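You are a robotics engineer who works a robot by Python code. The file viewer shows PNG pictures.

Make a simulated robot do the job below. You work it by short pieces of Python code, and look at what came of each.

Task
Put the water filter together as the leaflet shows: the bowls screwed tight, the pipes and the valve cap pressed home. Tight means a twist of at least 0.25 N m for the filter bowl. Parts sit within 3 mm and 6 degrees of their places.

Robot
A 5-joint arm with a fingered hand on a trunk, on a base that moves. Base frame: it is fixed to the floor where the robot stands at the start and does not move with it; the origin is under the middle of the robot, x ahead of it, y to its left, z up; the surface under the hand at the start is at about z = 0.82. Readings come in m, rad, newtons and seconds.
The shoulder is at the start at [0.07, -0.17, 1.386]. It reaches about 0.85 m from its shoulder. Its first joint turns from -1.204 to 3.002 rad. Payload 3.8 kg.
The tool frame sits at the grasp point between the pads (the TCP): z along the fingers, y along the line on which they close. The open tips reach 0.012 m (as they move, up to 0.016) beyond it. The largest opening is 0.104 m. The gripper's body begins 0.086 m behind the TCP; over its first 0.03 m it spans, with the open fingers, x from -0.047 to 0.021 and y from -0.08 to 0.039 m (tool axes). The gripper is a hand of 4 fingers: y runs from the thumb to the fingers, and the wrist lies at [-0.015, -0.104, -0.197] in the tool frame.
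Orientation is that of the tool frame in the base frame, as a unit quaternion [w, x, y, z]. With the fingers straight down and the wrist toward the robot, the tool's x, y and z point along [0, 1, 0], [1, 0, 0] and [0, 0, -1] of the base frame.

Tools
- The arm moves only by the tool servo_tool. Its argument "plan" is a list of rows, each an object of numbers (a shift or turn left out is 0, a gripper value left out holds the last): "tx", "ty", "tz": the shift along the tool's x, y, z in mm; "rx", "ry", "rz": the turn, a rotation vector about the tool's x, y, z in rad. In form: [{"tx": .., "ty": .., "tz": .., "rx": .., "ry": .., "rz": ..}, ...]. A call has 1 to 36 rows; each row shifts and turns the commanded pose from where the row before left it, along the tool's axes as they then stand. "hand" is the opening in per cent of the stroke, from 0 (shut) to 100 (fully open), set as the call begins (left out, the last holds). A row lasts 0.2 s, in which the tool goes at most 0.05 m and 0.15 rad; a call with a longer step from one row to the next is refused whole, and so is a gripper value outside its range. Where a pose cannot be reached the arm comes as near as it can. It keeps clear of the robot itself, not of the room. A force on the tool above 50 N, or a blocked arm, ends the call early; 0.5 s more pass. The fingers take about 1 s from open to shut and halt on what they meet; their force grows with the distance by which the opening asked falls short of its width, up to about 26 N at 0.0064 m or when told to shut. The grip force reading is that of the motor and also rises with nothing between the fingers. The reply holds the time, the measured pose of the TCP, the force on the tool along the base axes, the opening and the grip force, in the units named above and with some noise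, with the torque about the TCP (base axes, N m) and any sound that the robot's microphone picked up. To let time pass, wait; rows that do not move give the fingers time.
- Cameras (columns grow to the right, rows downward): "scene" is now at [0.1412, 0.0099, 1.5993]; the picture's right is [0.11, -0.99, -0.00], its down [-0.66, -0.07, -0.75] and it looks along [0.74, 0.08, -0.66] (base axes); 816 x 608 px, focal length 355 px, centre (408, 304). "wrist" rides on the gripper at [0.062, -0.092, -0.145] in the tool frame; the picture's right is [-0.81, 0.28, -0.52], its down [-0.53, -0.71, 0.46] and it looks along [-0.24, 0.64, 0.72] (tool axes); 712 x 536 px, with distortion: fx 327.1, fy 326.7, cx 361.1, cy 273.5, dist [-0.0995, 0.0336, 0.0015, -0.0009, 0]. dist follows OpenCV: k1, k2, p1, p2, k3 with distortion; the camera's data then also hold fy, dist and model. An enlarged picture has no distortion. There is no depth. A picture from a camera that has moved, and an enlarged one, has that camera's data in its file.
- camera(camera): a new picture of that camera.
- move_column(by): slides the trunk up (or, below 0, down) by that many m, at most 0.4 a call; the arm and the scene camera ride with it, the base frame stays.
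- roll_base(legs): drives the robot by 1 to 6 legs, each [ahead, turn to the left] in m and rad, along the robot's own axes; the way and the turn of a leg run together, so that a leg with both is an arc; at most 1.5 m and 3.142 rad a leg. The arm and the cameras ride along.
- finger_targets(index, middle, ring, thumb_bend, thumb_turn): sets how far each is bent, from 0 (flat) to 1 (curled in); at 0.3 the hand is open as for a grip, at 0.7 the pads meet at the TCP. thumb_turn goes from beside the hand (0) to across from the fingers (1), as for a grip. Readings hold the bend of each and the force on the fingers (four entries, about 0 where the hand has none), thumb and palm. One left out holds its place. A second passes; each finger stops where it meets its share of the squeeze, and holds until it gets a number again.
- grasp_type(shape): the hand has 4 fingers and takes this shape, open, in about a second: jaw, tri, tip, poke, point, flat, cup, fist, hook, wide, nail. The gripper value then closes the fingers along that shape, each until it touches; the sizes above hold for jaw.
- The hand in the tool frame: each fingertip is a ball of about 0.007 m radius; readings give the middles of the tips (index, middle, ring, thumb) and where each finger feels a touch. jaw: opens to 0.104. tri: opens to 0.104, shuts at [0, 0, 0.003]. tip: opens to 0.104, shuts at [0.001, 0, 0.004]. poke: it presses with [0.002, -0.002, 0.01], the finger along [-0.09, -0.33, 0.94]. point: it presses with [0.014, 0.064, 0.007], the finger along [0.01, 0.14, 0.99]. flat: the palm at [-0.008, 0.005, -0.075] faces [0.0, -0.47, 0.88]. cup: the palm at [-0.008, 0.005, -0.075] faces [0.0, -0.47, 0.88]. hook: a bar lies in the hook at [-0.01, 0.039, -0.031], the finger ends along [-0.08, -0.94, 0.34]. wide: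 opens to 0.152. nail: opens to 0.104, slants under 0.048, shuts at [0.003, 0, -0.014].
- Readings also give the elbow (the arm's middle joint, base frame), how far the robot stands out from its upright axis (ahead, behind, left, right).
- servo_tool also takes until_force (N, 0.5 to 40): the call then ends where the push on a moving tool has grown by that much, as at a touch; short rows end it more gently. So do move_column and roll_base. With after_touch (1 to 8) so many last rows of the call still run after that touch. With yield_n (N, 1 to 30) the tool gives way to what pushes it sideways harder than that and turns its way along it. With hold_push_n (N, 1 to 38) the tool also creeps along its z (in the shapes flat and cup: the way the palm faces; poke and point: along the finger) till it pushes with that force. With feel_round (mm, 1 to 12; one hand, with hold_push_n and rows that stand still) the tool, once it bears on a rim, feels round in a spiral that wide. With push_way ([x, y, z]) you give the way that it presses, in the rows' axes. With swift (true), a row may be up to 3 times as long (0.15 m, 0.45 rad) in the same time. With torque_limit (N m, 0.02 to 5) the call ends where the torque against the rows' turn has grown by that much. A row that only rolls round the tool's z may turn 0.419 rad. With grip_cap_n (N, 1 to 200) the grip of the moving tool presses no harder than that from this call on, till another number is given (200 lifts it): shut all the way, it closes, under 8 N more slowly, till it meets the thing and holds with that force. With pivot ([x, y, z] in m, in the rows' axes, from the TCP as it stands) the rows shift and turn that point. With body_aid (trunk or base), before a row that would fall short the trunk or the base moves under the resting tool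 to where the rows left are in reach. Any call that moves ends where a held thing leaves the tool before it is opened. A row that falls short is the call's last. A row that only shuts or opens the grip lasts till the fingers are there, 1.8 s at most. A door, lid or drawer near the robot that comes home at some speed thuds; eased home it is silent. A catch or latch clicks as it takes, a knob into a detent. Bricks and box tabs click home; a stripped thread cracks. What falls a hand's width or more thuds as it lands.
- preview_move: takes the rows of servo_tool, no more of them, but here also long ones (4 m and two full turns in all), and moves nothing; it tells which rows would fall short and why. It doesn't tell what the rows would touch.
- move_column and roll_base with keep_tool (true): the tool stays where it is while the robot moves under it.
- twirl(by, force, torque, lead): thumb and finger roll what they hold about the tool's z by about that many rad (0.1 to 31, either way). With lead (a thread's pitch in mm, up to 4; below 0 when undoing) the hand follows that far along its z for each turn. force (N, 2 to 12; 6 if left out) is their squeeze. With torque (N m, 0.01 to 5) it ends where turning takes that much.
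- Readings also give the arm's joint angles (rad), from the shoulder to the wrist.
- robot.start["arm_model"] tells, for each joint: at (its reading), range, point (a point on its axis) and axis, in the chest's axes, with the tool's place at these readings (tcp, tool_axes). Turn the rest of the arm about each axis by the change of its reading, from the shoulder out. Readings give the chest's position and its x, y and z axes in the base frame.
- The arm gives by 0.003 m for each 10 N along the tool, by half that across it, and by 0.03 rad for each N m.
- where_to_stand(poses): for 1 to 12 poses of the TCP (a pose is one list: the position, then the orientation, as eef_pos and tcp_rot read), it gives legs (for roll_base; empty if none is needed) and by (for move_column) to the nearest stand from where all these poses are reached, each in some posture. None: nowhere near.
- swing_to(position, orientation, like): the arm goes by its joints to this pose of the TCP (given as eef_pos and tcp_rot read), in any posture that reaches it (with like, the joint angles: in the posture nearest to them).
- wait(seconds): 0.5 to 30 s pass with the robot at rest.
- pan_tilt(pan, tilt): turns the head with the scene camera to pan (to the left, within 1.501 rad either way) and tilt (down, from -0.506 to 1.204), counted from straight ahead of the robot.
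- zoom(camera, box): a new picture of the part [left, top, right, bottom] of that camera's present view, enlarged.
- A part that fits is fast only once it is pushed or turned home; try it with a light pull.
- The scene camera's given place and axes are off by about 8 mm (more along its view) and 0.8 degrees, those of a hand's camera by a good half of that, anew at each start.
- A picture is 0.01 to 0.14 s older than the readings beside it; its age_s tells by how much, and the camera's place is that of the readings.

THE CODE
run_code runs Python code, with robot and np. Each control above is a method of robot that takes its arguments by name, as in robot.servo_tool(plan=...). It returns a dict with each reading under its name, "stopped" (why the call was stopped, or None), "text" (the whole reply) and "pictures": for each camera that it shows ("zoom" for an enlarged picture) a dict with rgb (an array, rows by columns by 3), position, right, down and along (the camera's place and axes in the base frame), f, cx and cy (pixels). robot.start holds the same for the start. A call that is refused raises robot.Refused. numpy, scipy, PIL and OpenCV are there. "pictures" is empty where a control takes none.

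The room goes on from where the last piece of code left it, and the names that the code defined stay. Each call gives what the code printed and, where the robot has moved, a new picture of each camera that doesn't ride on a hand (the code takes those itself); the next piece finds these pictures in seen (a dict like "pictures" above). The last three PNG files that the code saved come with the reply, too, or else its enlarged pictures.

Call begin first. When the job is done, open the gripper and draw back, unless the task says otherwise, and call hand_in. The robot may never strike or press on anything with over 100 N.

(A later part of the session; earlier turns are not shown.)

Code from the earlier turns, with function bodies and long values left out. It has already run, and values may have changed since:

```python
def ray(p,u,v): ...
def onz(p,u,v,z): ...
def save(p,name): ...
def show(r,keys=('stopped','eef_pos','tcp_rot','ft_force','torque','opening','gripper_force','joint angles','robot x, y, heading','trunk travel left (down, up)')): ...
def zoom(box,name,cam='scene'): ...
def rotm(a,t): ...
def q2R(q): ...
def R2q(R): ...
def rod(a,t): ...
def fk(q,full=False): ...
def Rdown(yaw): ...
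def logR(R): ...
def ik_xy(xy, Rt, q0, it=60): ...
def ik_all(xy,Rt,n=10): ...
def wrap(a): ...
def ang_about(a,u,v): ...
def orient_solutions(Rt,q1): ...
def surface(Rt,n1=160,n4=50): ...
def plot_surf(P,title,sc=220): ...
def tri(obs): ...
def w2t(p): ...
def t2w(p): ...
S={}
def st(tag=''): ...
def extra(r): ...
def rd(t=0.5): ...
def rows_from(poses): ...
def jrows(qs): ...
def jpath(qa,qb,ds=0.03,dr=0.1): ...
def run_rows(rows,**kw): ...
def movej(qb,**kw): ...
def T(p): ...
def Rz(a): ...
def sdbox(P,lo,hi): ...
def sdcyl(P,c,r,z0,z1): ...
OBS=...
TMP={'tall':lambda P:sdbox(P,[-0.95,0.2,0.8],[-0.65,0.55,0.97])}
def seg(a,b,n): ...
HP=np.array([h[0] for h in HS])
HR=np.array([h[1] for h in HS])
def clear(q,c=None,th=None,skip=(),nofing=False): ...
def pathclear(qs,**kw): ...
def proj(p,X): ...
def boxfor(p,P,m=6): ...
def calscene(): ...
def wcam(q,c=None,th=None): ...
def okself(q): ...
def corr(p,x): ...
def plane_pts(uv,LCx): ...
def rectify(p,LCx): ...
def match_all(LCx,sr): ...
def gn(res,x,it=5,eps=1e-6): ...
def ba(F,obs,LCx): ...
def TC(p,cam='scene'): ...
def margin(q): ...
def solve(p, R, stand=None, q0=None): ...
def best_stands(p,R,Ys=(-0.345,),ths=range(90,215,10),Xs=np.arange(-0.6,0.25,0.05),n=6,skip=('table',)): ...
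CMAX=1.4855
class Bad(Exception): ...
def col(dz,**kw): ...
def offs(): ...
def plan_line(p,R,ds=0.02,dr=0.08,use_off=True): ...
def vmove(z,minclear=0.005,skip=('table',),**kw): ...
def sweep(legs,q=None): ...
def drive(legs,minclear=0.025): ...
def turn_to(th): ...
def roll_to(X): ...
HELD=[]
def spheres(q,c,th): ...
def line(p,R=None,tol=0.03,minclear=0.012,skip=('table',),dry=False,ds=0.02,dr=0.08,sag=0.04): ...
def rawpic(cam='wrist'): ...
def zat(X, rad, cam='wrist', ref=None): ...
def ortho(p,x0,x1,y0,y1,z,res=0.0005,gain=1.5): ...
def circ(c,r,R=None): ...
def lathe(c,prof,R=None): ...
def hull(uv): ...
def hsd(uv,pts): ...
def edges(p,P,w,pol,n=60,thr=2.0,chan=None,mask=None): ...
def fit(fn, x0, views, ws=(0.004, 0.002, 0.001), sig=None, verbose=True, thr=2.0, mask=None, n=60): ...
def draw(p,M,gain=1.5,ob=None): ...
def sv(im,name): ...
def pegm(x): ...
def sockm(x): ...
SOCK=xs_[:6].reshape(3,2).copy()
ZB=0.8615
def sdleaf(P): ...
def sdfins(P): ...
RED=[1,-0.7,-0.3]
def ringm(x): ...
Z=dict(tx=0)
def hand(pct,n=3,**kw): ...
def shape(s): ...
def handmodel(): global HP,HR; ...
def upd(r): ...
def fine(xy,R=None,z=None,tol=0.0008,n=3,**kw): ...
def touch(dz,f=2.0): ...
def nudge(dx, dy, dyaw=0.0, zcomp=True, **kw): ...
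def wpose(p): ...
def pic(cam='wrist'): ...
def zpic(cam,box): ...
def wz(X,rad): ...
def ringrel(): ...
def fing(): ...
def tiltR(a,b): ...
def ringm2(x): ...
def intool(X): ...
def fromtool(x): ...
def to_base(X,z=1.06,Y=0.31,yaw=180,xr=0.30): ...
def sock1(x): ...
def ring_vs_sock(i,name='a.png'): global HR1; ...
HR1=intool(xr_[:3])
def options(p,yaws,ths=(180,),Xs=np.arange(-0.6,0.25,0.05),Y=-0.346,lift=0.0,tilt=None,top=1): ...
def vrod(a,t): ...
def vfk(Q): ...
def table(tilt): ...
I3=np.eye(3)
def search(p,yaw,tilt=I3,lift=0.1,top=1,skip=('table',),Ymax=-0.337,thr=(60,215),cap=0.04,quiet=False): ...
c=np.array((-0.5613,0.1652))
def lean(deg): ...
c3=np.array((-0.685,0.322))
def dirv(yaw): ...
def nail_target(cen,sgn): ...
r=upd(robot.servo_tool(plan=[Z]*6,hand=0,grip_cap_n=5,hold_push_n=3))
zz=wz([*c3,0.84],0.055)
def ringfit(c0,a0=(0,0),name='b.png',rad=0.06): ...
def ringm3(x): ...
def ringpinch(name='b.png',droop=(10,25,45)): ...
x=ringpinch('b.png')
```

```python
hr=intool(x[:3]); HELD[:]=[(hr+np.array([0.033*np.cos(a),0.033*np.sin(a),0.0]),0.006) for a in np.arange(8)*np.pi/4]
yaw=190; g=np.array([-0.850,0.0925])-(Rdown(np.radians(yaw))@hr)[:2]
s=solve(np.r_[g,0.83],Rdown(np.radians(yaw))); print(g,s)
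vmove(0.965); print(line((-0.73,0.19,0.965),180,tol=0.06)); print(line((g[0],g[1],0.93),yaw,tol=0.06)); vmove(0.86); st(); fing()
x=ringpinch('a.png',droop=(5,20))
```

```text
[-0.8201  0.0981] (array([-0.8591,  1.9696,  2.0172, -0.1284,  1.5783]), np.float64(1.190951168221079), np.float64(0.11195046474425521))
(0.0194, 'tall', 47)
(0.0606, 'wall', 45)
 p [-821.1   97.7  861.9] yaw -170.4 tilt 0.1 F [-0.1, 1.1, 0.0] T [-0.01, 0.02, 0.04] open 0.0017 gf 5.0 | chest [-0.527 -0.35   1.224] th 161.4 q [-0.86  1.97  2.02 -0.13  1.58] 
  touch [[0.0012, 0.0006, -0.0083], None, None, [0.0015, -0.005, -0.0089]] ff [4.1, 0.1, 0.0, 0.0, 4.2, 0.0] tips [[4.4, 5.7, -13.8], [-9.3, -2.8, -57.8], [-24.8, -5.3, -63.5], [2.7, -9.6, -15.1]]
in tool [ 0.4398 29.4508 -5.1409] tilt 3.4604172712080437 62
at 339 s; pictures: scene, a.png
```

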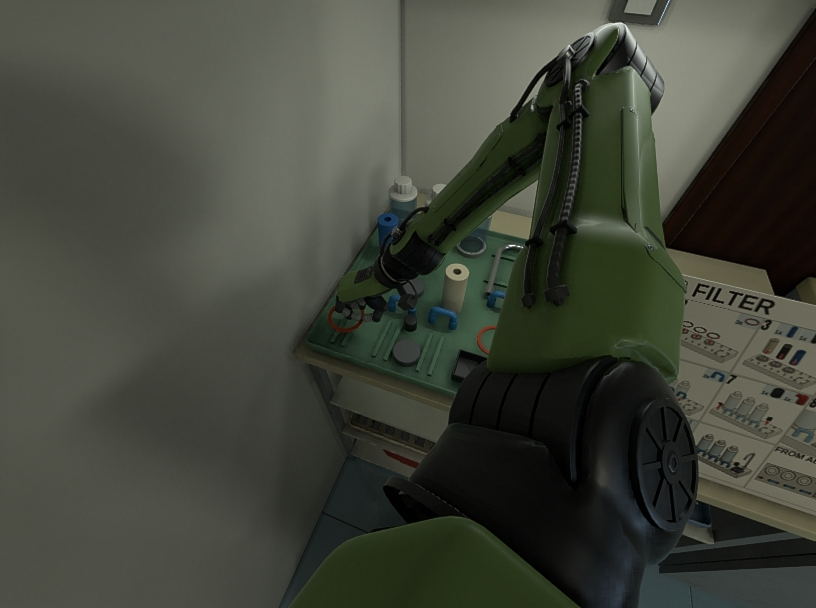

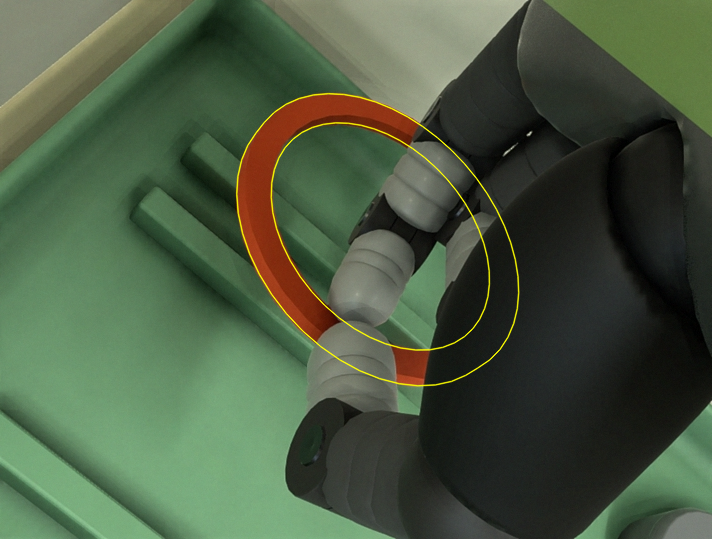

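```python
vmove(0.836); touch(0.0065,2.5); st(); hand(14,5); HELD[:]=[]; col(0.05); shape('tri'); hand(77,5); st()
x=fit(ringm3,[-0.850,0.0925,0.835,0,0],[wz([-0.850,0.0925,0.837],0.055)],sig=[.01,.01,.001,.05,.05],ws=(0.006,0.003,0.002,0.001))
line((x[0]+0.001,x[1],0.87),180); st()
zz=wz([-0.850,0.0925,0.837],0.055); x=fit(ringm3,x,[zz],sig=[.01,.01,.001,.02,.02],ws=(0.006,0.003,0.002,0.001)); sv(draw(zz,ringm3(x),2),'a.png'); print((S['p']-x[:3])*1000)
```

```text
p [-819.7   98.5  827.9] yaw -170.4 tilt 0.1 F [1.2, -0.1, 0.2] T [0.03, -0.01, 0.03] open 0.0015 gf 5.3 | chest [-0.526 -0.349  1.191] th 161.4 q [-0.86  1.96  2.02 -0.13  1.58] 
 p [-820.9   97.2  877.8] yaw -170.4 tilt 0.1 F [-0.12, -0.04, 0.02] T [0.03, 0.0, 0.01] open 0.0794 gf 0.1 | chest [-0.528 -0.351  1.24 ] th 161.4 q [-0.86  1.97  2.02 -0.13  1.58] 
fit [-848.43   91.91  834.78   -8.46  -24.18] n 119 med 0.22 mm inl 0.78
 p [-846.6   91.6  871.9] yaw -179.9 tilt 0.3 F [0.5, -0.3, 0.1] T [0.01, -0.02, -0.01] open 0.0794 gf 0.1 | chest [-0.528 -0.351  1.207] th 161.4 q [-0.83  2.1   2.09 -0.29  1.85] 
fit [-848.05   92.74  834.79   -9.95  -23.46] n 93 med 0.19 mm inl 0.95
[ 1.4632 -1.1565 37.1148]
at 351 s; pictures: scene, a.png
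```

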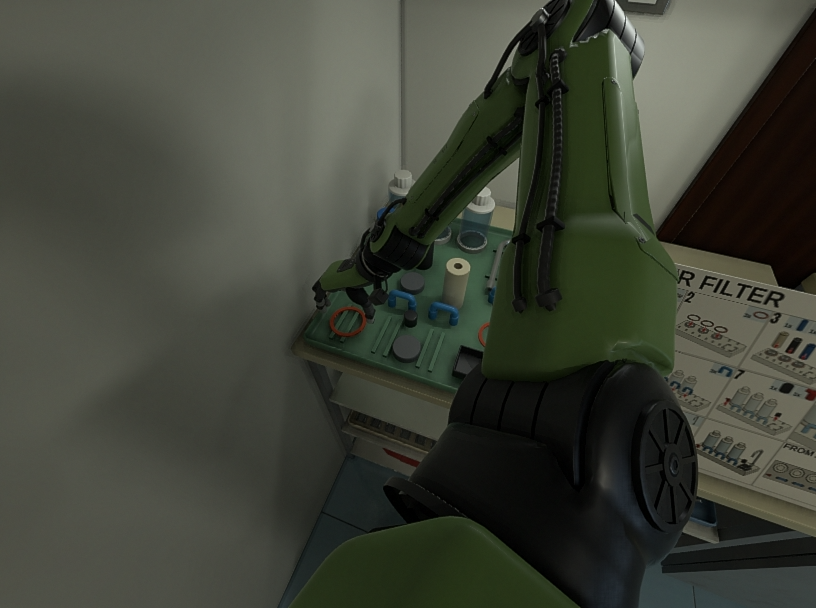

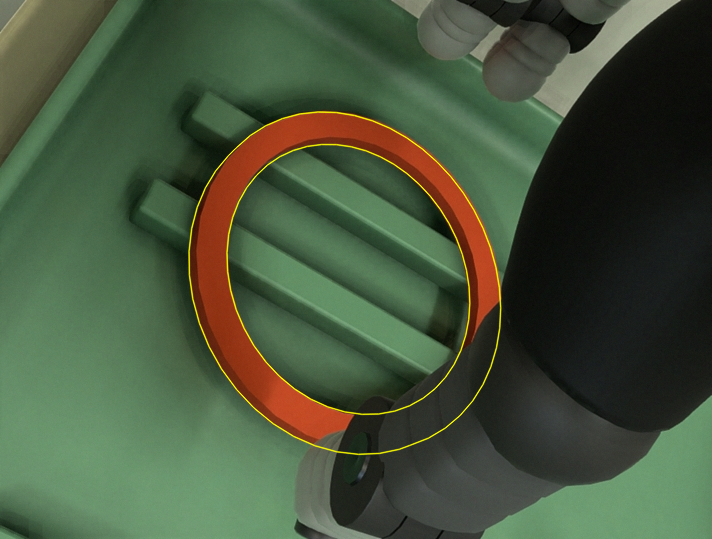

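```python
def ring_regrip(x):
    d=x[:2]-S['p'][:2]; nudge(d[0]+0.0003,d[1]); col(-(S['p'][2]-x[2]-0.012)); touch(S['p'][2]-x[2]-0.0052,3.0); st()
    hand(0,8,grip_cap_n=5.5); col(0.03); st(); fing()
    global HR1
    zz=wz(S['p'],0.06); x=fit(ringm3,np.r_[fromtool([0,0,0.006]),0,0],[zz],sig=[.01,.01,.01,.1,.1]); HR1=intool(x[:3]); print(HR1*1000); sv(draw(zz,ringm3(x),2),'a.png')
    HELD[:]=[(np.array([0.03*np.cos(a),0.03*np.sin(a),0.004]),0.007) for a in np.arange(8)*np.pi/4]
ringm2=ringm3
ring_regrip(x)
assert S['r']['opening']>0.055
vmove(1.02); line((-0.63,0.33,1.04),162); turn_to(180); st()
line((S['c'][0]-0.30,0.30,1.04),180); roll_to(SOCK[1,0]+0.30); st()
line((SOCK[1,0],SOCK[1,1],0.97),180); vmove(0.90); st(); fing()
d=ring_vs_sock(1,'b.png')
```

```text
p [-848.5   91.9  839.2] yaw 179.9 tilt 0.2 F [0.5, -0.1, 0.1] T [-0.01, -0.02, -0.05] open 0.0792 gf 0.0 | chest [-0.528 -0.35   1.176] th 161.4 q [-0.83  2.11  2.08 -0.28  1.86] 
 p [-848.    93.4  869.2] yaw 179.9 tilt 0.2 F [-0.2, 0.6, 0.2] T [0.03, -0.03, 0.01] open 0.0652 gf 5.0 | chest [-0.527 -0.35   1.205] th 161.4 q [-0.83  2.1   2.08 -0.28  1.86] 
  touch [[0.008, 0.0352, 0.0036], [-0.0081, 0.0352, 0.0041], None, [-0.0006, -0.0349, 0.0031]] ff [2.5, 2.9, 0.0, 0.0, 5.2, 0.1] tips [[10.0, 40.0, 4.4], [-8.7, 41.5, 3.9], [-25.4, -4.7, -63.5], [-0.6, -40.9, 2.4]]
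fit [-848.28   93.75  862.09  -23.13  -21.13] n 74 med 0.16 mm inl 0.92
[-0.3917  0.3165  7.1055]
 p [-839.4  260.5 1032.2] yaw -179.2 tilt 0.5 F [-0.5, -0.3, 0.0] T [-0.02, 0.02, -0.02] open 0.0648 gf 5.6 | chest [-0.526 -0.349  1.485] th 180.0 q [-0.92  1.47  1.24  0.35  1.46] 
 p [-256.   298.7 1040.2] yaw 179.5 tilt 0.0 F [0.8, 0.4, -0.6] T [-0.01, -0.02, -0.02] open 0.0648 gf 5.3 | chest [ 0.034 -0.353  1.478] th 179.3 q [-0.92  1.48  1.09  0.48  1.48] 
 p [-259.7  360.   899.8] yaw -179.8 tilt 0.2 F [-0.1, 0.4, 0.1] T [0.03, 0.04, 0.03] open 0.0648 gf 4.6 | chest [ 0.036 -0.353  1.267] th 179.4 q [-0.92  1.57  0.81  0.78  1.56] 
  touch [[0.0069, 0.0345, 0.0034], [-0.0076, 0.0358, 0.0041], None, [-0.0002, -0.0344, 0.0034]] ff [1.8, 3.1, 0.0, 0.0, 4.8, 0.1] tips [[10.0, 40.0, 4.4], [-8.7, 41.5, 3.9], [-25.4, -4.7, -63.5], [-0.2, -40.4, 2.4]]
fit [-259.95  362.21  892.8   -30.23  -24.15] n 70 med 0.21 mm inl 0.91
fit [-258.59  357.24  861.41] n 49 med 0.20 mm inl 0.86
held [-2.2672  0.2245  6.9941] sock-ring [  1.3545  -4.9659 -31.3884]
at 387 s; pictures: scene, a.png, b.png
```

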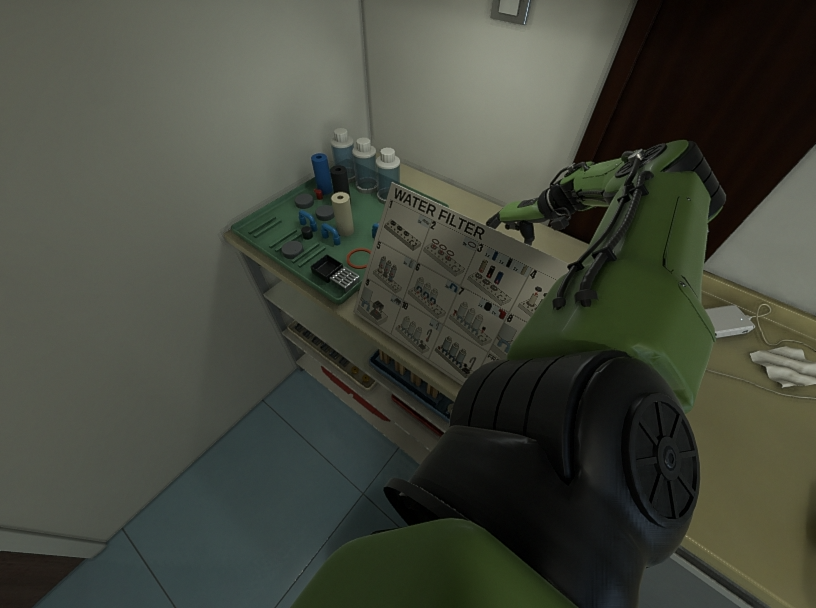

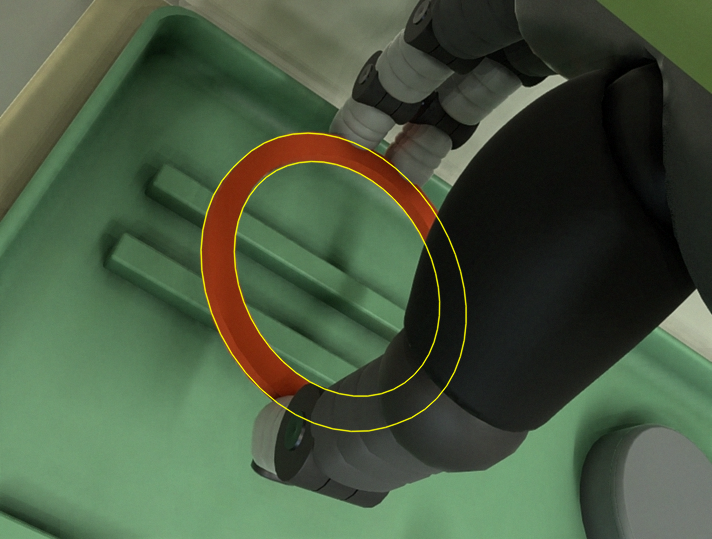

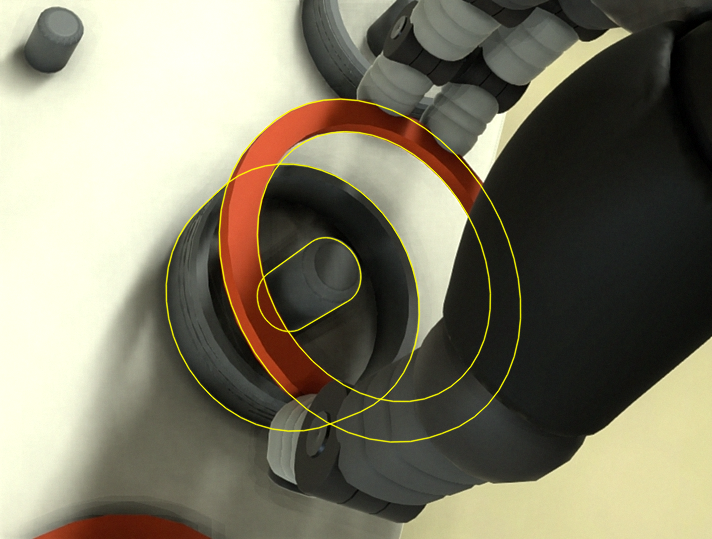

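```python
def ring_place(i,d):
    nudge(d[0],d[1]); col(d[2]+0.018); d=ring_vs_sock(i)
    if np.hypot(*d[:2])>0.0005: nudge(d[0],d[1])
    touch(0.0165,3.0); st(); fing(); d=ring_vs_sock(i); return d
def ring_release(i):
    col(0.0005); hand(76,5); HELD[:]=[]; col(0.05); st()
    zz=wz([*SOCK[i],ZB],0.06)
    b=fit(sock1,[*SOCK[i],ZB],[zz],sig=[.01,.01,.001]); a=fit(ringm2,np.r_[b[:3],0,0],[zz],sig=[.01,.01,.003,.2,.2])
    sv(draw(zz,[],2.0),'b.png')
d=ring_place(1,d)
if d[2]>-0.008: ring_release(1)
```

```text
fit [-257.66  357.17  879.17  -23.99  -24.72] n 70 med 0.19 mm inl 0.90
fit [-258.7   358.63  861.37] n 76 med 0.14 mm inl 0.82
held [-2.3108  0.2144  6.9374] sock-ring [ -1.0338   1.4548 -17.8004]
 p [-258.6  357.   872.3] yaw -179.8 tilt 0.2 F [0.2, 0.8, 0.8] T [0.0, -0.01, 0.02] open 0.0647 gf 5.5 | chest [ 0.036 -0.353  1.243] th 179.4 q [-0.92  1.57  0.82  0.76  1.56] STOP:the force on the tool changed by as much as was asked; the commanded pose is now the measured one
  touch [[0.0072, 0.035, 0.0037], [-0.0088, 0.0371, 0.0059], None, [0.0005, -0.0344, 0.0025]] ff [2.0, 4.2, 0.1, 0.0, 4.9, 0.0] tips [[10.0, 40.0, 4.4], [-8.7, 41.5, 3.9], [-25.4, -4.7, -63.5], [-0.2, -40.4, 2.4]]
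fit [-258.98  359.45  865.44    3.8    -8.59] n 52 med 0.14 mm inl 0.96
fit [-257.56  357.68  861.44] n 53 med 0.21 mm inl 0.91
held [-2.4917  0.3568  6.8561] sock-ring [ 1.4164 -1.7777 -4.0016]
 p [-258.3  356.8  921.6] yaw -179.9 tilt 0.2 F [-0.9, 0.5, -0.2] T [-0.03, 0.03, -0.01] open 0.0784 gf 0.0 | chest [ 0.036 -0.353  1.296] th 179.4 q [-0.92  1.57  0.83  0.75  1.56] 
fit [-258.11  358.42  861.42] n 80 med 0.19 mm inl 0.78
fit [-257.47  358.88  860.98   -7.82  -21.69] n 62 med 0.13 mm inl 0.92
at 397 s; pictures: scene, a.png, b.png
```

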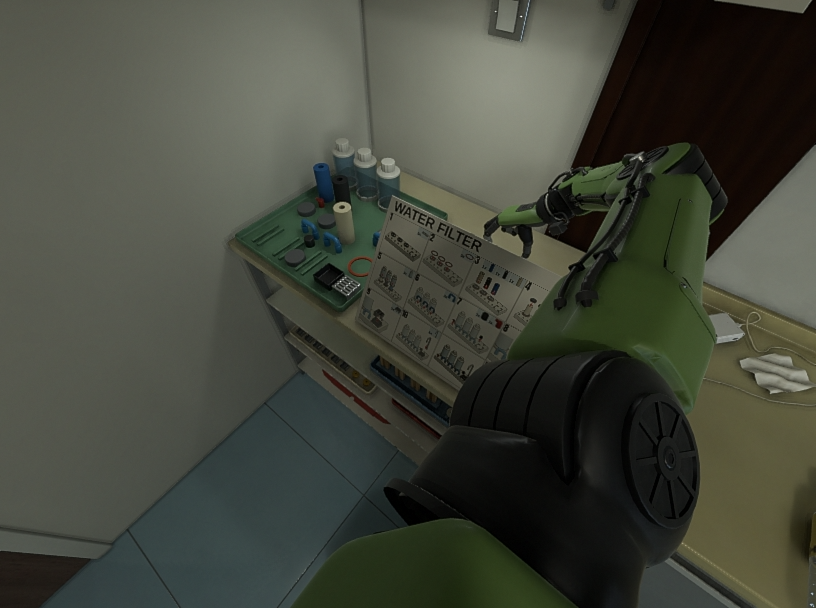

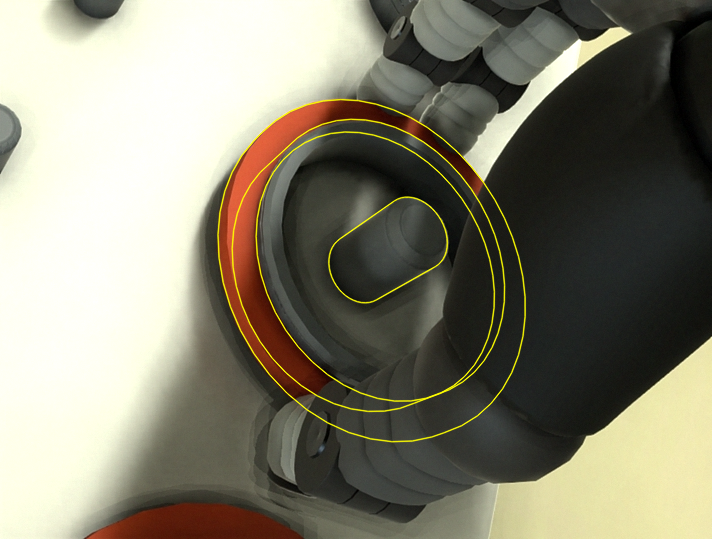

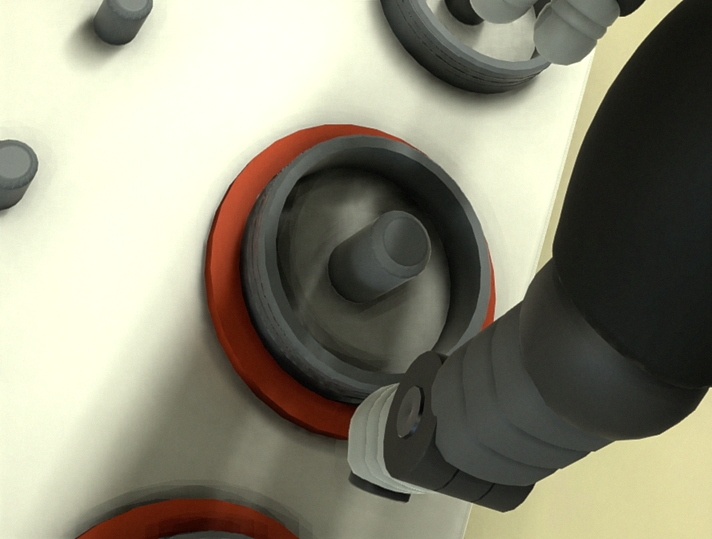

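```python
vmove(1.0); shape('nail'); hand(17,5)
def search(p,yaw,tilt=I3,lift=0.1,top=1,skip=('table',),Yr=(-0.6,-0.337),thr=(60,215),cap=0.04,quiet=False,Xr=(-0.605,0.5),tag=''):
    t=table(tilt); th=np.radians(yaw)-t['YR']; c,s=np.cos(th),np.sin(th); p=np.array(p,float)
    def rot(V,c,s): return np.stack([c*V[...,0]-s*V[...,1],s*V[...,0]+c*V[...,1],V[...,2]],-1)
    C=p-rot(t['p'],c,s); thd=np.degrees(th)%360
    k=np.where((C[:,1]<Yr[1])&(C[:,1]>Yr[0])&(C[:,0]>Xr[0])&(C[:,0]<Xr[1])&(C[:,2]+lift<CMAX)&(thd>=thr[0]-.1)&(thd<=thr[1]+.1)&(t['Q'][:,0]<-0.3))[0]
    if not len(k):
        if not quiet: print(tag,yaw,'none')
        return []
    R=Rdown(np.radians(yaw))@tilt
    H=np.vstack([p+HP@R.T]+[p+R@np.array(h[0]) for h in HELD]);Hr=np.r_[HR,[h[1] for h in HELD]]
    pts=rot(t['pts'][k],c[k,None],s[k,None])+C[k,None]
    a=np.linspace(0,1,12)[None,:,None];b=np.linspace(0,1,6)[None,:,None]
    P=np.concatenate([pts[:,3:4]+(pts[:,2:3]-pts[:,3:4])*a,pts[:,2:3]+(pts[:,1:2]-pts[:,2:3])*b],1);r=np.r_[np.linspace(0.042,0.06,12),np.full(6,0.07)]
    ca=np.full(len(k),9.0);ch=(9,)
    for dz in np.linspace(0,lift,max(2,int(lift/0.025)+1)):
        for nm,f in list(OBS.items())+list(TMP.items()):
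            if nm in skip: continue
            ca=np.minimum(ca,(f(P+[0,0,dz])-r).min(1)); d=f(H+[0,0,dz])-Hr; ch=min(ch,(round(float(d.min()),3),nm,int(d.argmin())),key=lambda b:b[0])
    sc=np.minimum(ca,cap)+0.3*t['sv'][k]; o=np.argsort(-sc)[:top]
    out=[dict(arm=round(float(ca[i]),3),hand=ch,X=round(float(C[k[i],0]),3),Y=round(float(C[k[i],1]),3),cz=round(float(C[k[i],2]),2),th=round(float(thd[k[i]])),sv=round(float(t['sv'][k[i]]),3),q=np.round(t['Q'][k[i]],2)) for i in o]
    if not quiet:
        for x in out: print(tag,yaw,*['%s=%s'%kv for kv in x.items()])
    return out
LINE=(-0.365,-0.337)
for ln in (15,25,35):
  for yaw in range(135,181,15):
    p=np.r_[c+0.0327*dirv(yaw),0.822]
    search(p,yaw,lean(ln),lift=0.10,cap=0.025,Yr=LINE,tag='lean%d'%ln)
for ln in (-15,-25):
  for yaw in range(210,271,15):
    p=np.r_[c+0.0327*dirv(yaw),0.822]
    search(p,yaw,lean(ln),lift=0.10,cap=0.025,Yr=LINE,tag='lean%d'%ln)
```

```text
lean15 135 arm=0.031 hand=(0.017, 'tall', 16) X=-0.6 Y=-0.36 cz=1.17 th=125 sv=0.065 q=[-0.98  2.32  2.22 -0.78  2.03]
lean15 150 arm=0.016 hand=(0.017, 'leaf', 27) X=-0.577 Y=-0.353 cz=1.09 th=120 sv=0.09 q=[-0.73  2.49  2.28 -0.51  1.93]
lean15 165 arm=-0.005 hand=(-0.002, 'leaf', 27) X=-0.478 Y=-0.363 cz=1.07 th=130 sv=0.098 q=[-0.67  2.48  2.22 -0.36  1.87]
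lean15 180 arm=-0.021 hand=(-0.019, 'leaf', 27) X=-0.604 Y=-0.359 cz=1.35 th=150 sv=0.102 q=[-0.94  1.16  1.68  0.02  0.59]
lean25 135 arm=0.025 hand=(0.016, 'tall', 16) X=-0.442 Y=-0.363 cz=1.27 th=155 sv=0.069 q=[-0.36  0.79  2.04 -1.3   0.64]
lean25 150 arm=0.038 hand=(0.022, 'tall', 20) X=-0.57 Y=-0.358 cz=1.12 th=125 sv=0.064 q=[-0.87  2.44  2.34 -0.85  1.84]
lean25 165 arm=0.019 hand=(0.019, 'leaf', 27) X=-0.532 Y=-0.362 cz=1.06 th=125 sv=0.082 q=[-0.66  2.47  2.34 -0.56  1.68]
lean25 180 arm=-0.006 hand=(-0.005, 'leaf', 27) X=-0.352 Y=-0.357 cz=1.08 th=145 sv=0.089 q=[-0.73  2.45  2.22 -0.54  1.72]
lean35 135 arm=0.032 hand=(0.016, 'tall', 20) X=-0.215 Y=-0.354 cz=1.32 th=190 sv=0.083 q=[-0.32  0.88  1.56 -1.38  0.98]
lean35 150 arm=0.03 hand=(0.026, 'tall', 20) X=-0.148 Y=-0.342 cz=1.32 th=195 sv=0.073 q=[-0.32  0.9   1.5  -1.19  0.87]
lean35 165 arm=0.036 hand=(0.033, 'leaf', 26) X=-0.479 Y=-0.363 cz=1.09 th=135 sv=0.055 q=[-0.84  2.46  2.4  -0.98  1.69]
lean35 180 arm=0.011 hand=(0.008, 'leaf', 26) X=-0.443 Y=-0.362 cz=1.04 th=135 sv=0.072 q=[-0.6   2.42  2.4  -0.67  1.48]
lean-15 210 arm=0.007 hand=(-0.006, 'leaf', 28) X=-0.448 Y=-0.337 cz=1.22 th=155 sv=0.127 q=[-1.06  1.92  1.62  0.66  1.22]
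lean-15 225 arm=0.018 hand=(0.005, 'leaf', 28) X=-0.456 Y=-0.337 cz=1.19 th=150 sv=0.125 q=[-1.08  2.14  1.62  0.8   1.1 ]
lean-15 240 arm=0.025 hand=(0.017, 'tall', 25) X=-0.424 Y=-0.344 cz=1.16 th=150 sv=0.118 q=[-1.08  2.31  1.56  0.96  1.  ]
lean-15 255 arm=0.031 hand=(0.008, 'tall', 25) X=-0.388 Y=-0.346 cz=1.14 th=150 sv=0.107 q=[-1.08  2.48  1.5   1.11  0.89]
lean-15 270 arm=0.004 hand=(0.004, 'tall', 25) X=-0.233 Y=-0.343 cz=1.08 th=165 sv=0.081 q=[-1.08  2.48  1.2   1.41  0.89]
lean-25 210 arm=0.012 hand=(0.003, 'tall', 20) X=-0.456 Y=-0.342 cz=1.2 th=155 sv=0.126 q=[-1.08  1.96  1.5   0.91  1.35]
lean-25 225 arm=0.028 hand=(0.009, 'tall', 22) X=-0.522 Y=-0.338 cz=1.15 th=140 sv=0.119 q=[-1.08  2.33  1.56  1.06  1.18]
lean-25 240 arm=0.024 hand=(-0.005, 'tall', 25) X=-0.388 Y=-0.34 cz=1.13 th=155 sv=0.112 q=[-1.08  2.33  1.44  1.18  1.18]
lean-25 255 arm=0.012 hand=(-0.017, 'tall', 25) X=-0.309 Y=-0.349 cz=1.08 th=160 sv=0.088 q=[-1.08  2.45  1.26  1.41  1.11]
lean-25 270 none
at 402 s; pictures: scene
```

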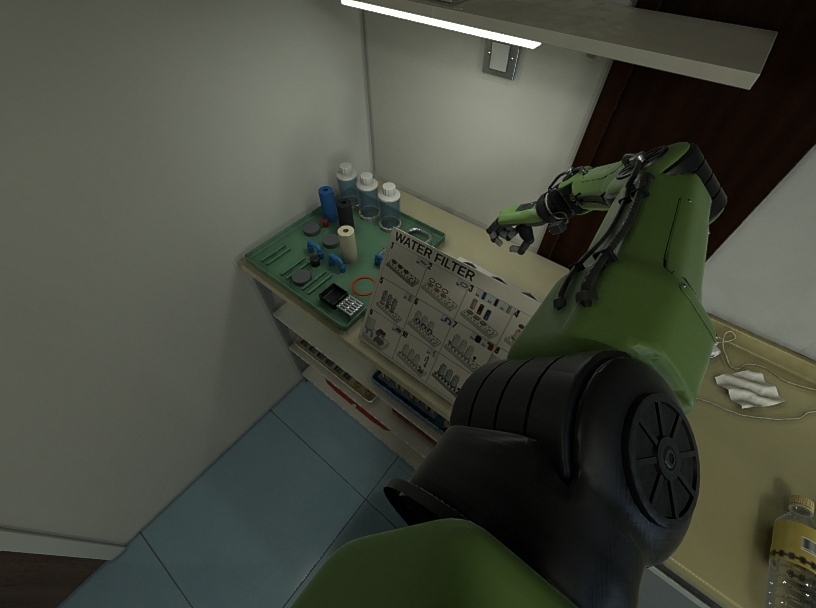

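```python
def hover_line(H,yaw,tilt=I3,**kw):
    return line(H,Rdown(np.radians(yaw))@tilt,tol=0.06,**kw)
def turn_keep(th,H,yaw_r,tilt=I3,step=14):
    d=np.degrees(wrap(np.radians(th)-S['th']))
    while abs(d)>1.0:
        n=np.ceil(abs(d)/step); a=np.radians(d/n)
        p=S['c']+Rz(-a/2)@(np.array(H)-S['c']); p[2]=H[2]
        hover_line(p,np.degrees(S['th'])+yaw_r,tilt); drive([[0,a]])
        d=np.degrees(wrap(np.radians(th)-S['th']))
line((S['c'][0]-0.30,0.30,1.04),180); roll_to(-0.45); hover_line((-0.68,0.27,0.99),180); roll_to(-0.585); st()
turn_keep(150,(-0.72,0.2,1.0),10); st()
turn_keep(124,(-0.68,0.16,1.0),20,lean(15)); st()
yaw=142; Rg=Rdown(np.radians(yaw))@lean(15); g=np.r_[c+0.0328*dirv(yaw),0.827]-Rg@[0.0025,-0.0007,-0.007]; print(g)
s=solve(g,Rg,q0=S['q']); print(s,[clear(s[0],[*S['c'][:2],s[1]+dz],skip=('table',)) for dz in (0,0.04,0.08,0.12,0.16)])
```

```text
p [-820.7  268.4  987.6] yaw -179.5 tilt 0.3 F [-0.1, 0.3, 0.1] T [0.01, 0.0, 0.01] open 0.0185 gf 0.0 | chest [-0.583 -0.349  1.484] th -179.9 q [-0.93  1.3   1.15  0.42  1.29] 
Traceback (most recent call last):
  File "code63", line 12, in <module>
    turn_keep(150,(-0.72,0.2,1.0),10); st()
    ~~~~~~~~~^^^^^^^^^^^^^^^^^^^^^^^^
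  File "code63", line 9, in turn_keep
    hover_line(p,np.degrees(S['th'])+yaw_r,tilt); drive([[0,a]])
    ~~~~~~~~~~^^^^^^^^^^^^^^^^^^^^^^^^^^^^^^^^^^
  File "code63", line 3, in hover_line
    return line(H,Rdown(np.radians(yaw))@tilt,tol=0.06,**kw)
  File "code27", line 12, in line
    if cs.max()>CMAX+sag+0.002: raise Bad('trunk too high %.3f'%cs.max())
                                ^^^^^^^^^^^^^^^^^^^^^^^^^^^^^^^^^^^^^^^^^
Bad: trunk too high 1.546
at 415 s; pictures: scene
```

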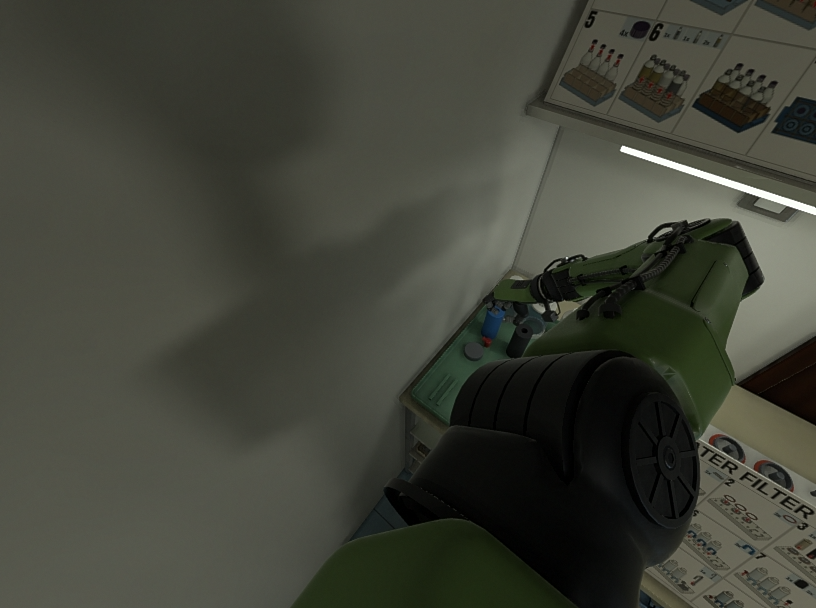

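```python
turn_to(168); st()
turn_keep(150,(-0.74,0.22,1.0),10); st()
turn_keep(124,(-0.68,0.16,1.0),20,lean(15)); st()
yaw=142; Rg=Rdown(np.radians(yaw))@lean(15); g=np.r_[c+0.0328*dirv(yaw),0.827]-Rg@[0.0025,-0.0007,-0.007]; print(g)
s=solve(g,Rg,q0=S['q']); print(s,[clear(s[0],[*S['c'][:2],s[1]+dz],skip=('table',)) for dz in (0,0.04,0.08,0.12,0.16)])
```

```text
p [-690.7  304.2  986.9] yaw 168.6 tilt 0.0 F [-0.8, -0.2, -0.2] T [-0.03, 0.01, 0.02] open 0.0185 gf 0.0 | chest [-0.584 -0.348  1.485] th 168.3 q [-0.93  1.3   1.15  0.43  1.29] 
 p [-699.1  230.8  999.7] yaw 160.4 tilt 0.4 F [-0.3, 0.5, 0.2] T [-0.01, -0.01, 0.01] open 0.0185 gf 0.2 | chest [-0.583 -0.349  1.428] th 150.4 q [-0.92  1.67  1.77 -0.09  1.53] 
Traceback (most recent call last):
  File "code63", line 9, in turn_keep
    hover_line(p,np.degrees(S['th'])+yaw_r,tilt); drive([[0,a]])
    ~~~~~~~~~~^^^^^^^^^^^^^^^^^^^^^^^^^^^^^^^^^^
  File "code63", line 3, in hover_line
    return line(H,Rdown(np.radians(yaw))@tilt,tol=0.06,**kw)
  File "code27", line 11, in line
    qs,cs=plan_line(p,R,ds,dr)
          ~~~~~~~~~^^^^^^^^^^^
  File "code22", line 20, in plan_line
    if s is None or np.abs(s[0]-qs[-1]).max()>0.5 or margin(s[0])<0.02: raise Bad('no IK at %d/%d'%(k,n))
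                                                                        ^^^^^^^^^^^^^^^^^^^^^^^^^^^^^^^^^
Bad: no IK at 7/7
at 429 s; pictures: scene
```

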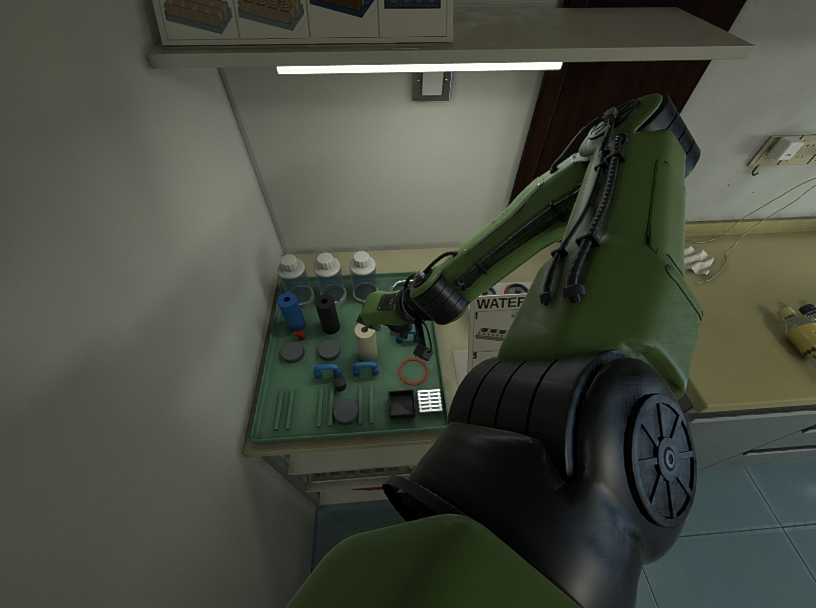

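```python
st()
for th in (137,130,124):
  for yaw,ln in ((142,15),(145,20),(150,20),(155,25)):
    Rg=Rdown(np.radians(yaw))@lean(ln); g=np.r_[c+0.0328*dirv(yaw),0.827]-Rg@[0.0025,-0.0007,-0.007]
    s=solve(g,Rg,(*S['c'][:2],np.radians(th)),q0=S['q'])
    if s is None: print(th,yaw,ln,None); continue
    print(th,yaw,ln,np.round(s[0],2),round(s[1],2),round(s[2],3),min([clear(s[0],[*S['c'][:2],s[1]+dz],np.radians(th),skip=('table',)) for dz in (0,0.04,0.08,0.12,0.16)]))
```

```text
p [-617.2  168.7 1001.9] yaw 156.7 tilt 15.0 F [0.7, 0.0, -0.4] T [0.0, 0.02, 0.0] open 0.0185 gf 0.0 | chest [-0.586 -0.348  1.387] th 137.0 q [-0.88  1.73  2.23 -0.65  1.3 ] 
137 142 15 [-0.92  1.69  2.19 -0.78  1.47] 1.22 0.05 (0.0101, 'leaf', 30)
137 145 20 [-0.89  1.68  2.25 -0.86  1.35] 1.21 0.043 (0.0161, 'leaf', 31)
137 150 20 [-0.86  1.6   2.22 -0.78  1.21] 1.22 0.047 (0.0125, 'leaf', 30)
137 155 25 [-0.81  1.49  2.25 -0.82  0.97] 1.21 0.039 (0.017, 'leaf', 30)
130 142 15 [-0.93  2.06  2.25 -0.77  1.74] 1.18 0.063 (0.0134, 'leaf', 30)
130 145 20 [-0.92  2.08  2.3  -0.85  1.67] 1.17 0.057 (0.0196, 'leaf', 31)
130 150 20 [-0.87  2.    2.3  -0.78  1.52] 1.17 0.06 (0.0151, 'leaf', 30)
130 155 25 [-0.83  1.96  2.34 -0.83  1.35] 1.15 0.055 (0.0189, 'leaf', 30)
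124 142 15 [-0.89  2.34  2.27 -0.71  1.93] 1.14 0.073 (0.018, 'leaf', 30)
124 145 20 [-0.89  2.37  2.31 -0.8   1.88] 1.14 0.067 (0.0203, 'tall', 16)
124 150 20 [-0.83  2.3   2.32 -0.72  1.74] 1.13 0.071 (0.02, 'leaf', 30)
124 155 25 [-0.79  2.28  2.37 -0.77  1.6 ] 1.11 0.067 (0.0219, 'tall', 20)
at 429 s; pictures: none, as the robot has not moved
```

```python
hover_line((-0.705,0.20,1.0),157,lean(17)); print(sweep([[0,np.radians(-12)]])); drive([[0,np.radians(125)-S['th']]],minclear=0.015); st()
yaw=143; Rg=Rdown(np.radians(yaw))@lean(17); g=np.r_[c+0.0328*dirv(yaw),0.827]-Rg@[0.0025,-0.0007,-0.007]
print(line((g[0],g[1],0.97),Rg)); vmove(0.865); st()
r0=pic(); sv(draw(r0,[]),'a.png')
zz=wz([*c,0.83],0.055); x=fit(ringm3,[*c,0.827,0,0],[zz],sig=[.01,.01,.002,.01,.01]); sv(draw(zz,ringm3(x)),'b.png')
```

```text
((0.063, 'leaf', 25), np.float64(0.3487341421997182), array([-0.5852, -0.3487,  1.3233]), np.float64(125.06660234644038))
 p [-584.7  211.7 1001. ] yaw 144.9 tilt 17.0 F [0.3, -1.1, -0.8] T [0.02, 0.03, -0.01] open 0.0185 gf 0.1 | chest [-0.585 -0.348  1.323] th 124.7 q [-0.88  2.32  2.2  -0.64  1.86] 
(0.0565, 'leaf', 25)
 p [-586.7  189.3  864.1] yaw 142.9 tilt 16.9 F [0.1, 0.7, 0.2] T [-0.02, 0.01, -0.02] open 0.0185 gf 0.1 | chest [-0.585 -0.35   1.189] th 124.7 q [-0.91  2.35  2.28 -0.76  1.92] 
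fit [-561.52  163.32  827.16    0.97   -0.92] n 82 med 0.33 mm inl 0.72
at 438 s; pictures: scene, a.png, b.png
```

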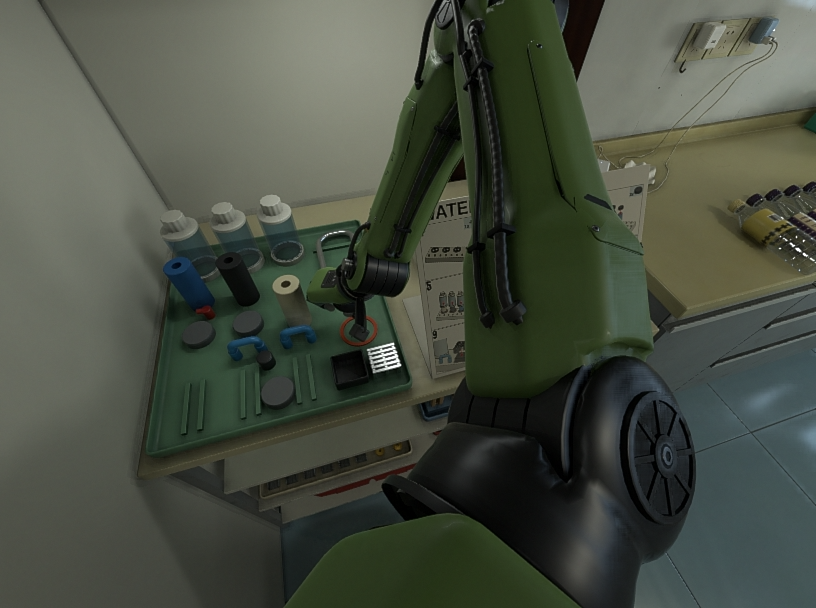

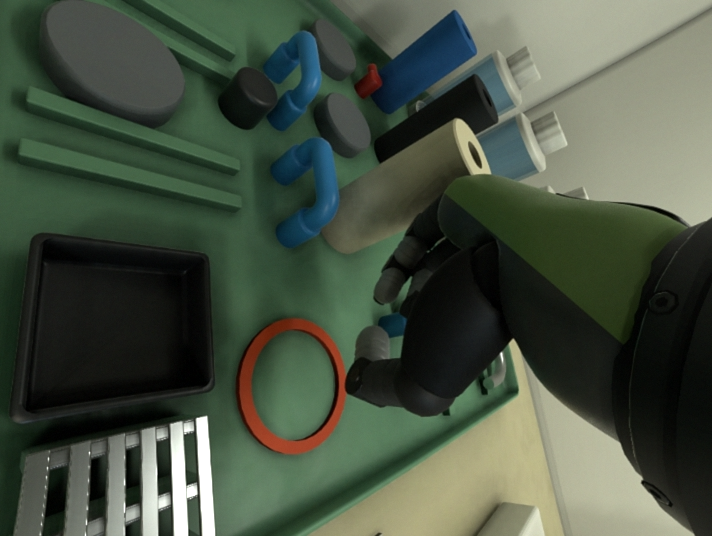

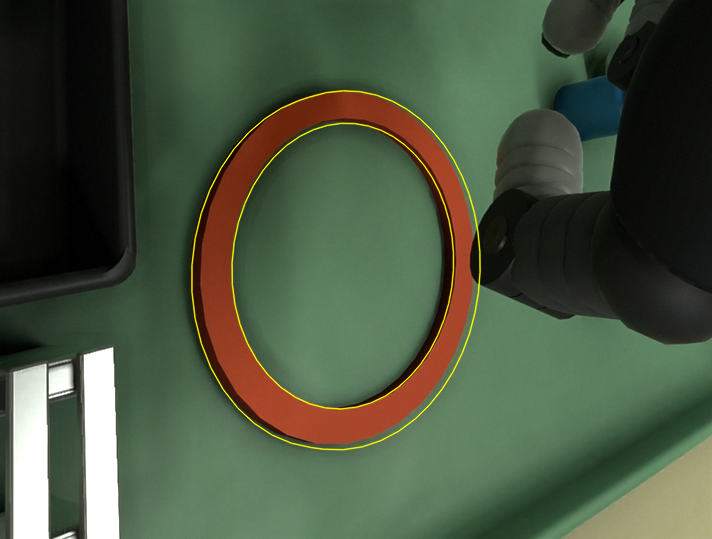

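```python
d=nail_target(x,+1); print(d); nudge(*d)
vmove(0.832,minclear=0.008); st(); touch(0.018,3.0); st(); fing()
zz=wz(S['p'],0.05); sv(draw(zz,[],2),'a.png')
if S['p'][2]<0.823:
    col(-0.0008); st()
    r=upd(robot.servo_tool(plan=[Z]*6,hand=0,grip_cap_n=5)); print(extra(r)); st(); fing()
    col(0.008); col(0.012); st(); fing()
    zz=wz([*c,0.84],0.055); sv(draw(zz,[],2),'b.png')
```

```text
[ 0.0013 -0.0021]
 p [-585.6  187.2  831.6] yaw 142.9 tilt 16.9 F [1.0, -0.1, -1.2] T [-0.04, 0.0, 0.02] open 0.0185 gf 0.0 | chest [-0.584 -0.348  1.156] th 124.7 q [-0.9   2.34  2.29 -0.76  1.91] 
 p [-584.3  189.   820.8] yaw 142.8 tilt 16.9 F [0.9, -1.2, 2.0] T [0.05, -0.05, -0.02] open 0.0176 gf 0.1 | chest [-0.585 -0.349  1.146] th 124.7 q [-0.9   2.33  2.28 -0.76  1.91] STOP:the force on the tool changed by as much as was asked; the commanded pose is now the measured one
  touch [[0.0066, 0.0113, -0.0069], None, None, None] ff [2.3, 0.1, 0.1, 0.1, 0.1, 0.1] tips [[2.5, 16.6, -13.9], [-8.4, -4.2, -46.9], [-25.6, -6.6, -54.8], [2.3, -16.7, -15.5]]
 p [-585.6  188.9  822.5] yaw 142.8 tilt 16.9 F [0.0, -0.3, 2.6] T [0.02, -0.02, -0.01] open 0.0178 gf 0.1 | chest [-0.585 -0.349  1.146] th 124.7 q [-0.9   2.34  2.28 -0.76  1.91] 
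[]
 p [-585.4  188.9  822.1] yaw 142.8 tilt 16.9 F [0.93, -0.78, 3.86] T [0.02, -0.03, 0.0] open 0.0028 gf 4.4 | chest [-0.585 -0.349  1.146] th 124.7 q [-0.91  2.34  2.28 -0.76  1.91] 
  touch [[0.0038, 0.0058, -0.0077], None, None, [0.0012, -0.0051, -0.0094]] ff [6.9, 0.0, 0.0, 0.0, 3.4, 0.0] tips [[4.1, 6.7, -14.5], [-9.3, -3.5, -56.9], [-24.8, -5.3, -63.1], [3.0, -9.8, -14.9]]
 p [-584.7  188.6  839.9] yaw 143.1 tilt 16.9 F [0.4, 0.3, 0.5] T [0.01, -0.03, 0.02] open 0.0007 gf 2.7 | chest [-0.585 -0.349  1.163] th 124.7 q [-0.9   2.33  2.28 -0.76  1.9 ] 
  touch [[-0.0004, 0.0013, -0.008], None, None, [-0.0011, -0.0053, -0.0076]] ff [1.7, 0.0, 0.0, 0.1, 1.7, 0.1] tips [[4.0, 6.2, -13.2], [-9.7, -2.8, -54.1], [-25.4, -5.3, -61.0], [3.0, -9.8, -14.9]]
at 446 s; pictures: scene, a.png, b.png
```

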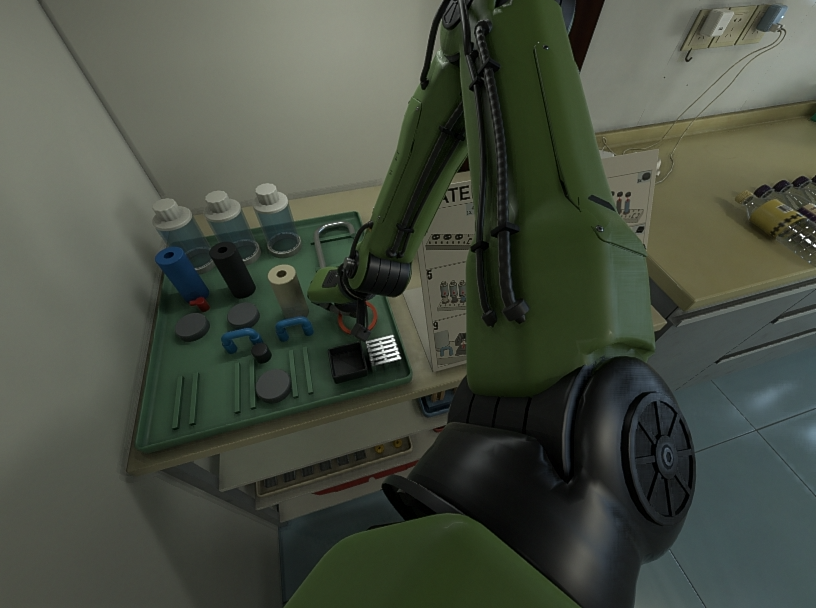

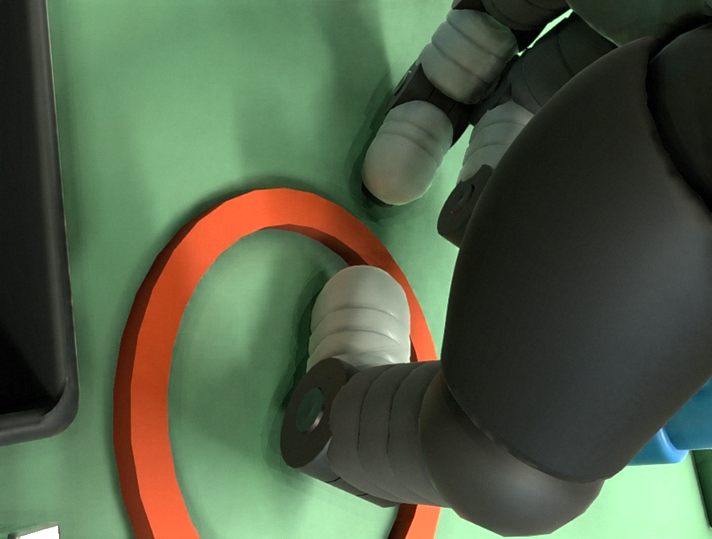

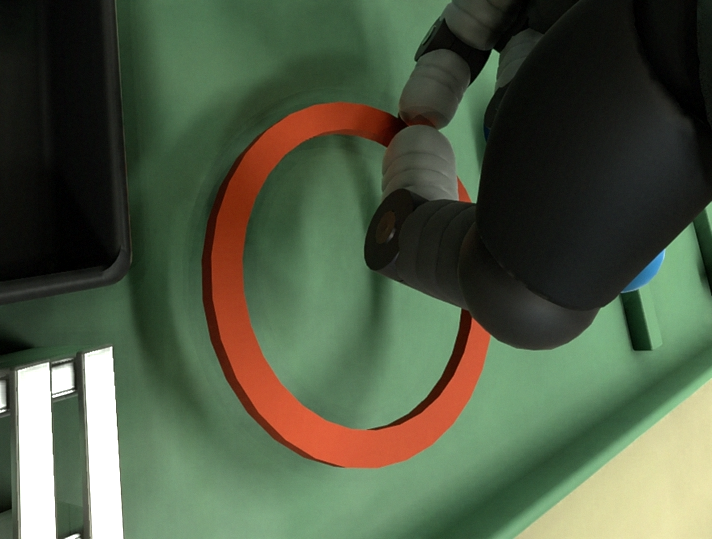

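```python
x=ringfit(np.r_[c,0.84],name='a.png'); rd(2); st(); fing(); x=ringfit(x[:3],x[3:]); 
```

```text
fit [-559.07  163.04  842.13  124.41  -83.63] n 88 med 0.13 mm inl 0.94
in tool [  4.1202 -35.8828  -3.6622] tilt 8.58885370722508
 p [-584.9  188.5  840.1] yaw 143.1 tilt 16.9 F [-0.1, 0.1, -0.17] T [-0.02, -0.03, 0.0] open 0.0008 gf 3.4 | chest [-0.585 -0.349  1.163] th 124.7 q [-0.9   2.33  2.28 -0.76  1.9 ] 
  touch [[0.0002, -0.0005, -0.0095], None, None, [-0.0005, -0.0059, -0.0075]] ff [2.7, 0.0, 0.0, 0.1, 2.7, 0.0] tips [[3.8, 5.0, -14.0], [-9.7, -2.8, -54.1], [-25.4, -5.3, -61.0], [2.6, -10.5, -15.3]]
fit [-558.48  165.04  836.23  243.62  117.81] n 82 med 0.18 mm inl 0.87
in tool [  3.8403 -35.266    2.8021] tilt 15.504754965103468
at 448 s; pictures: scene, a.png, b.png
```

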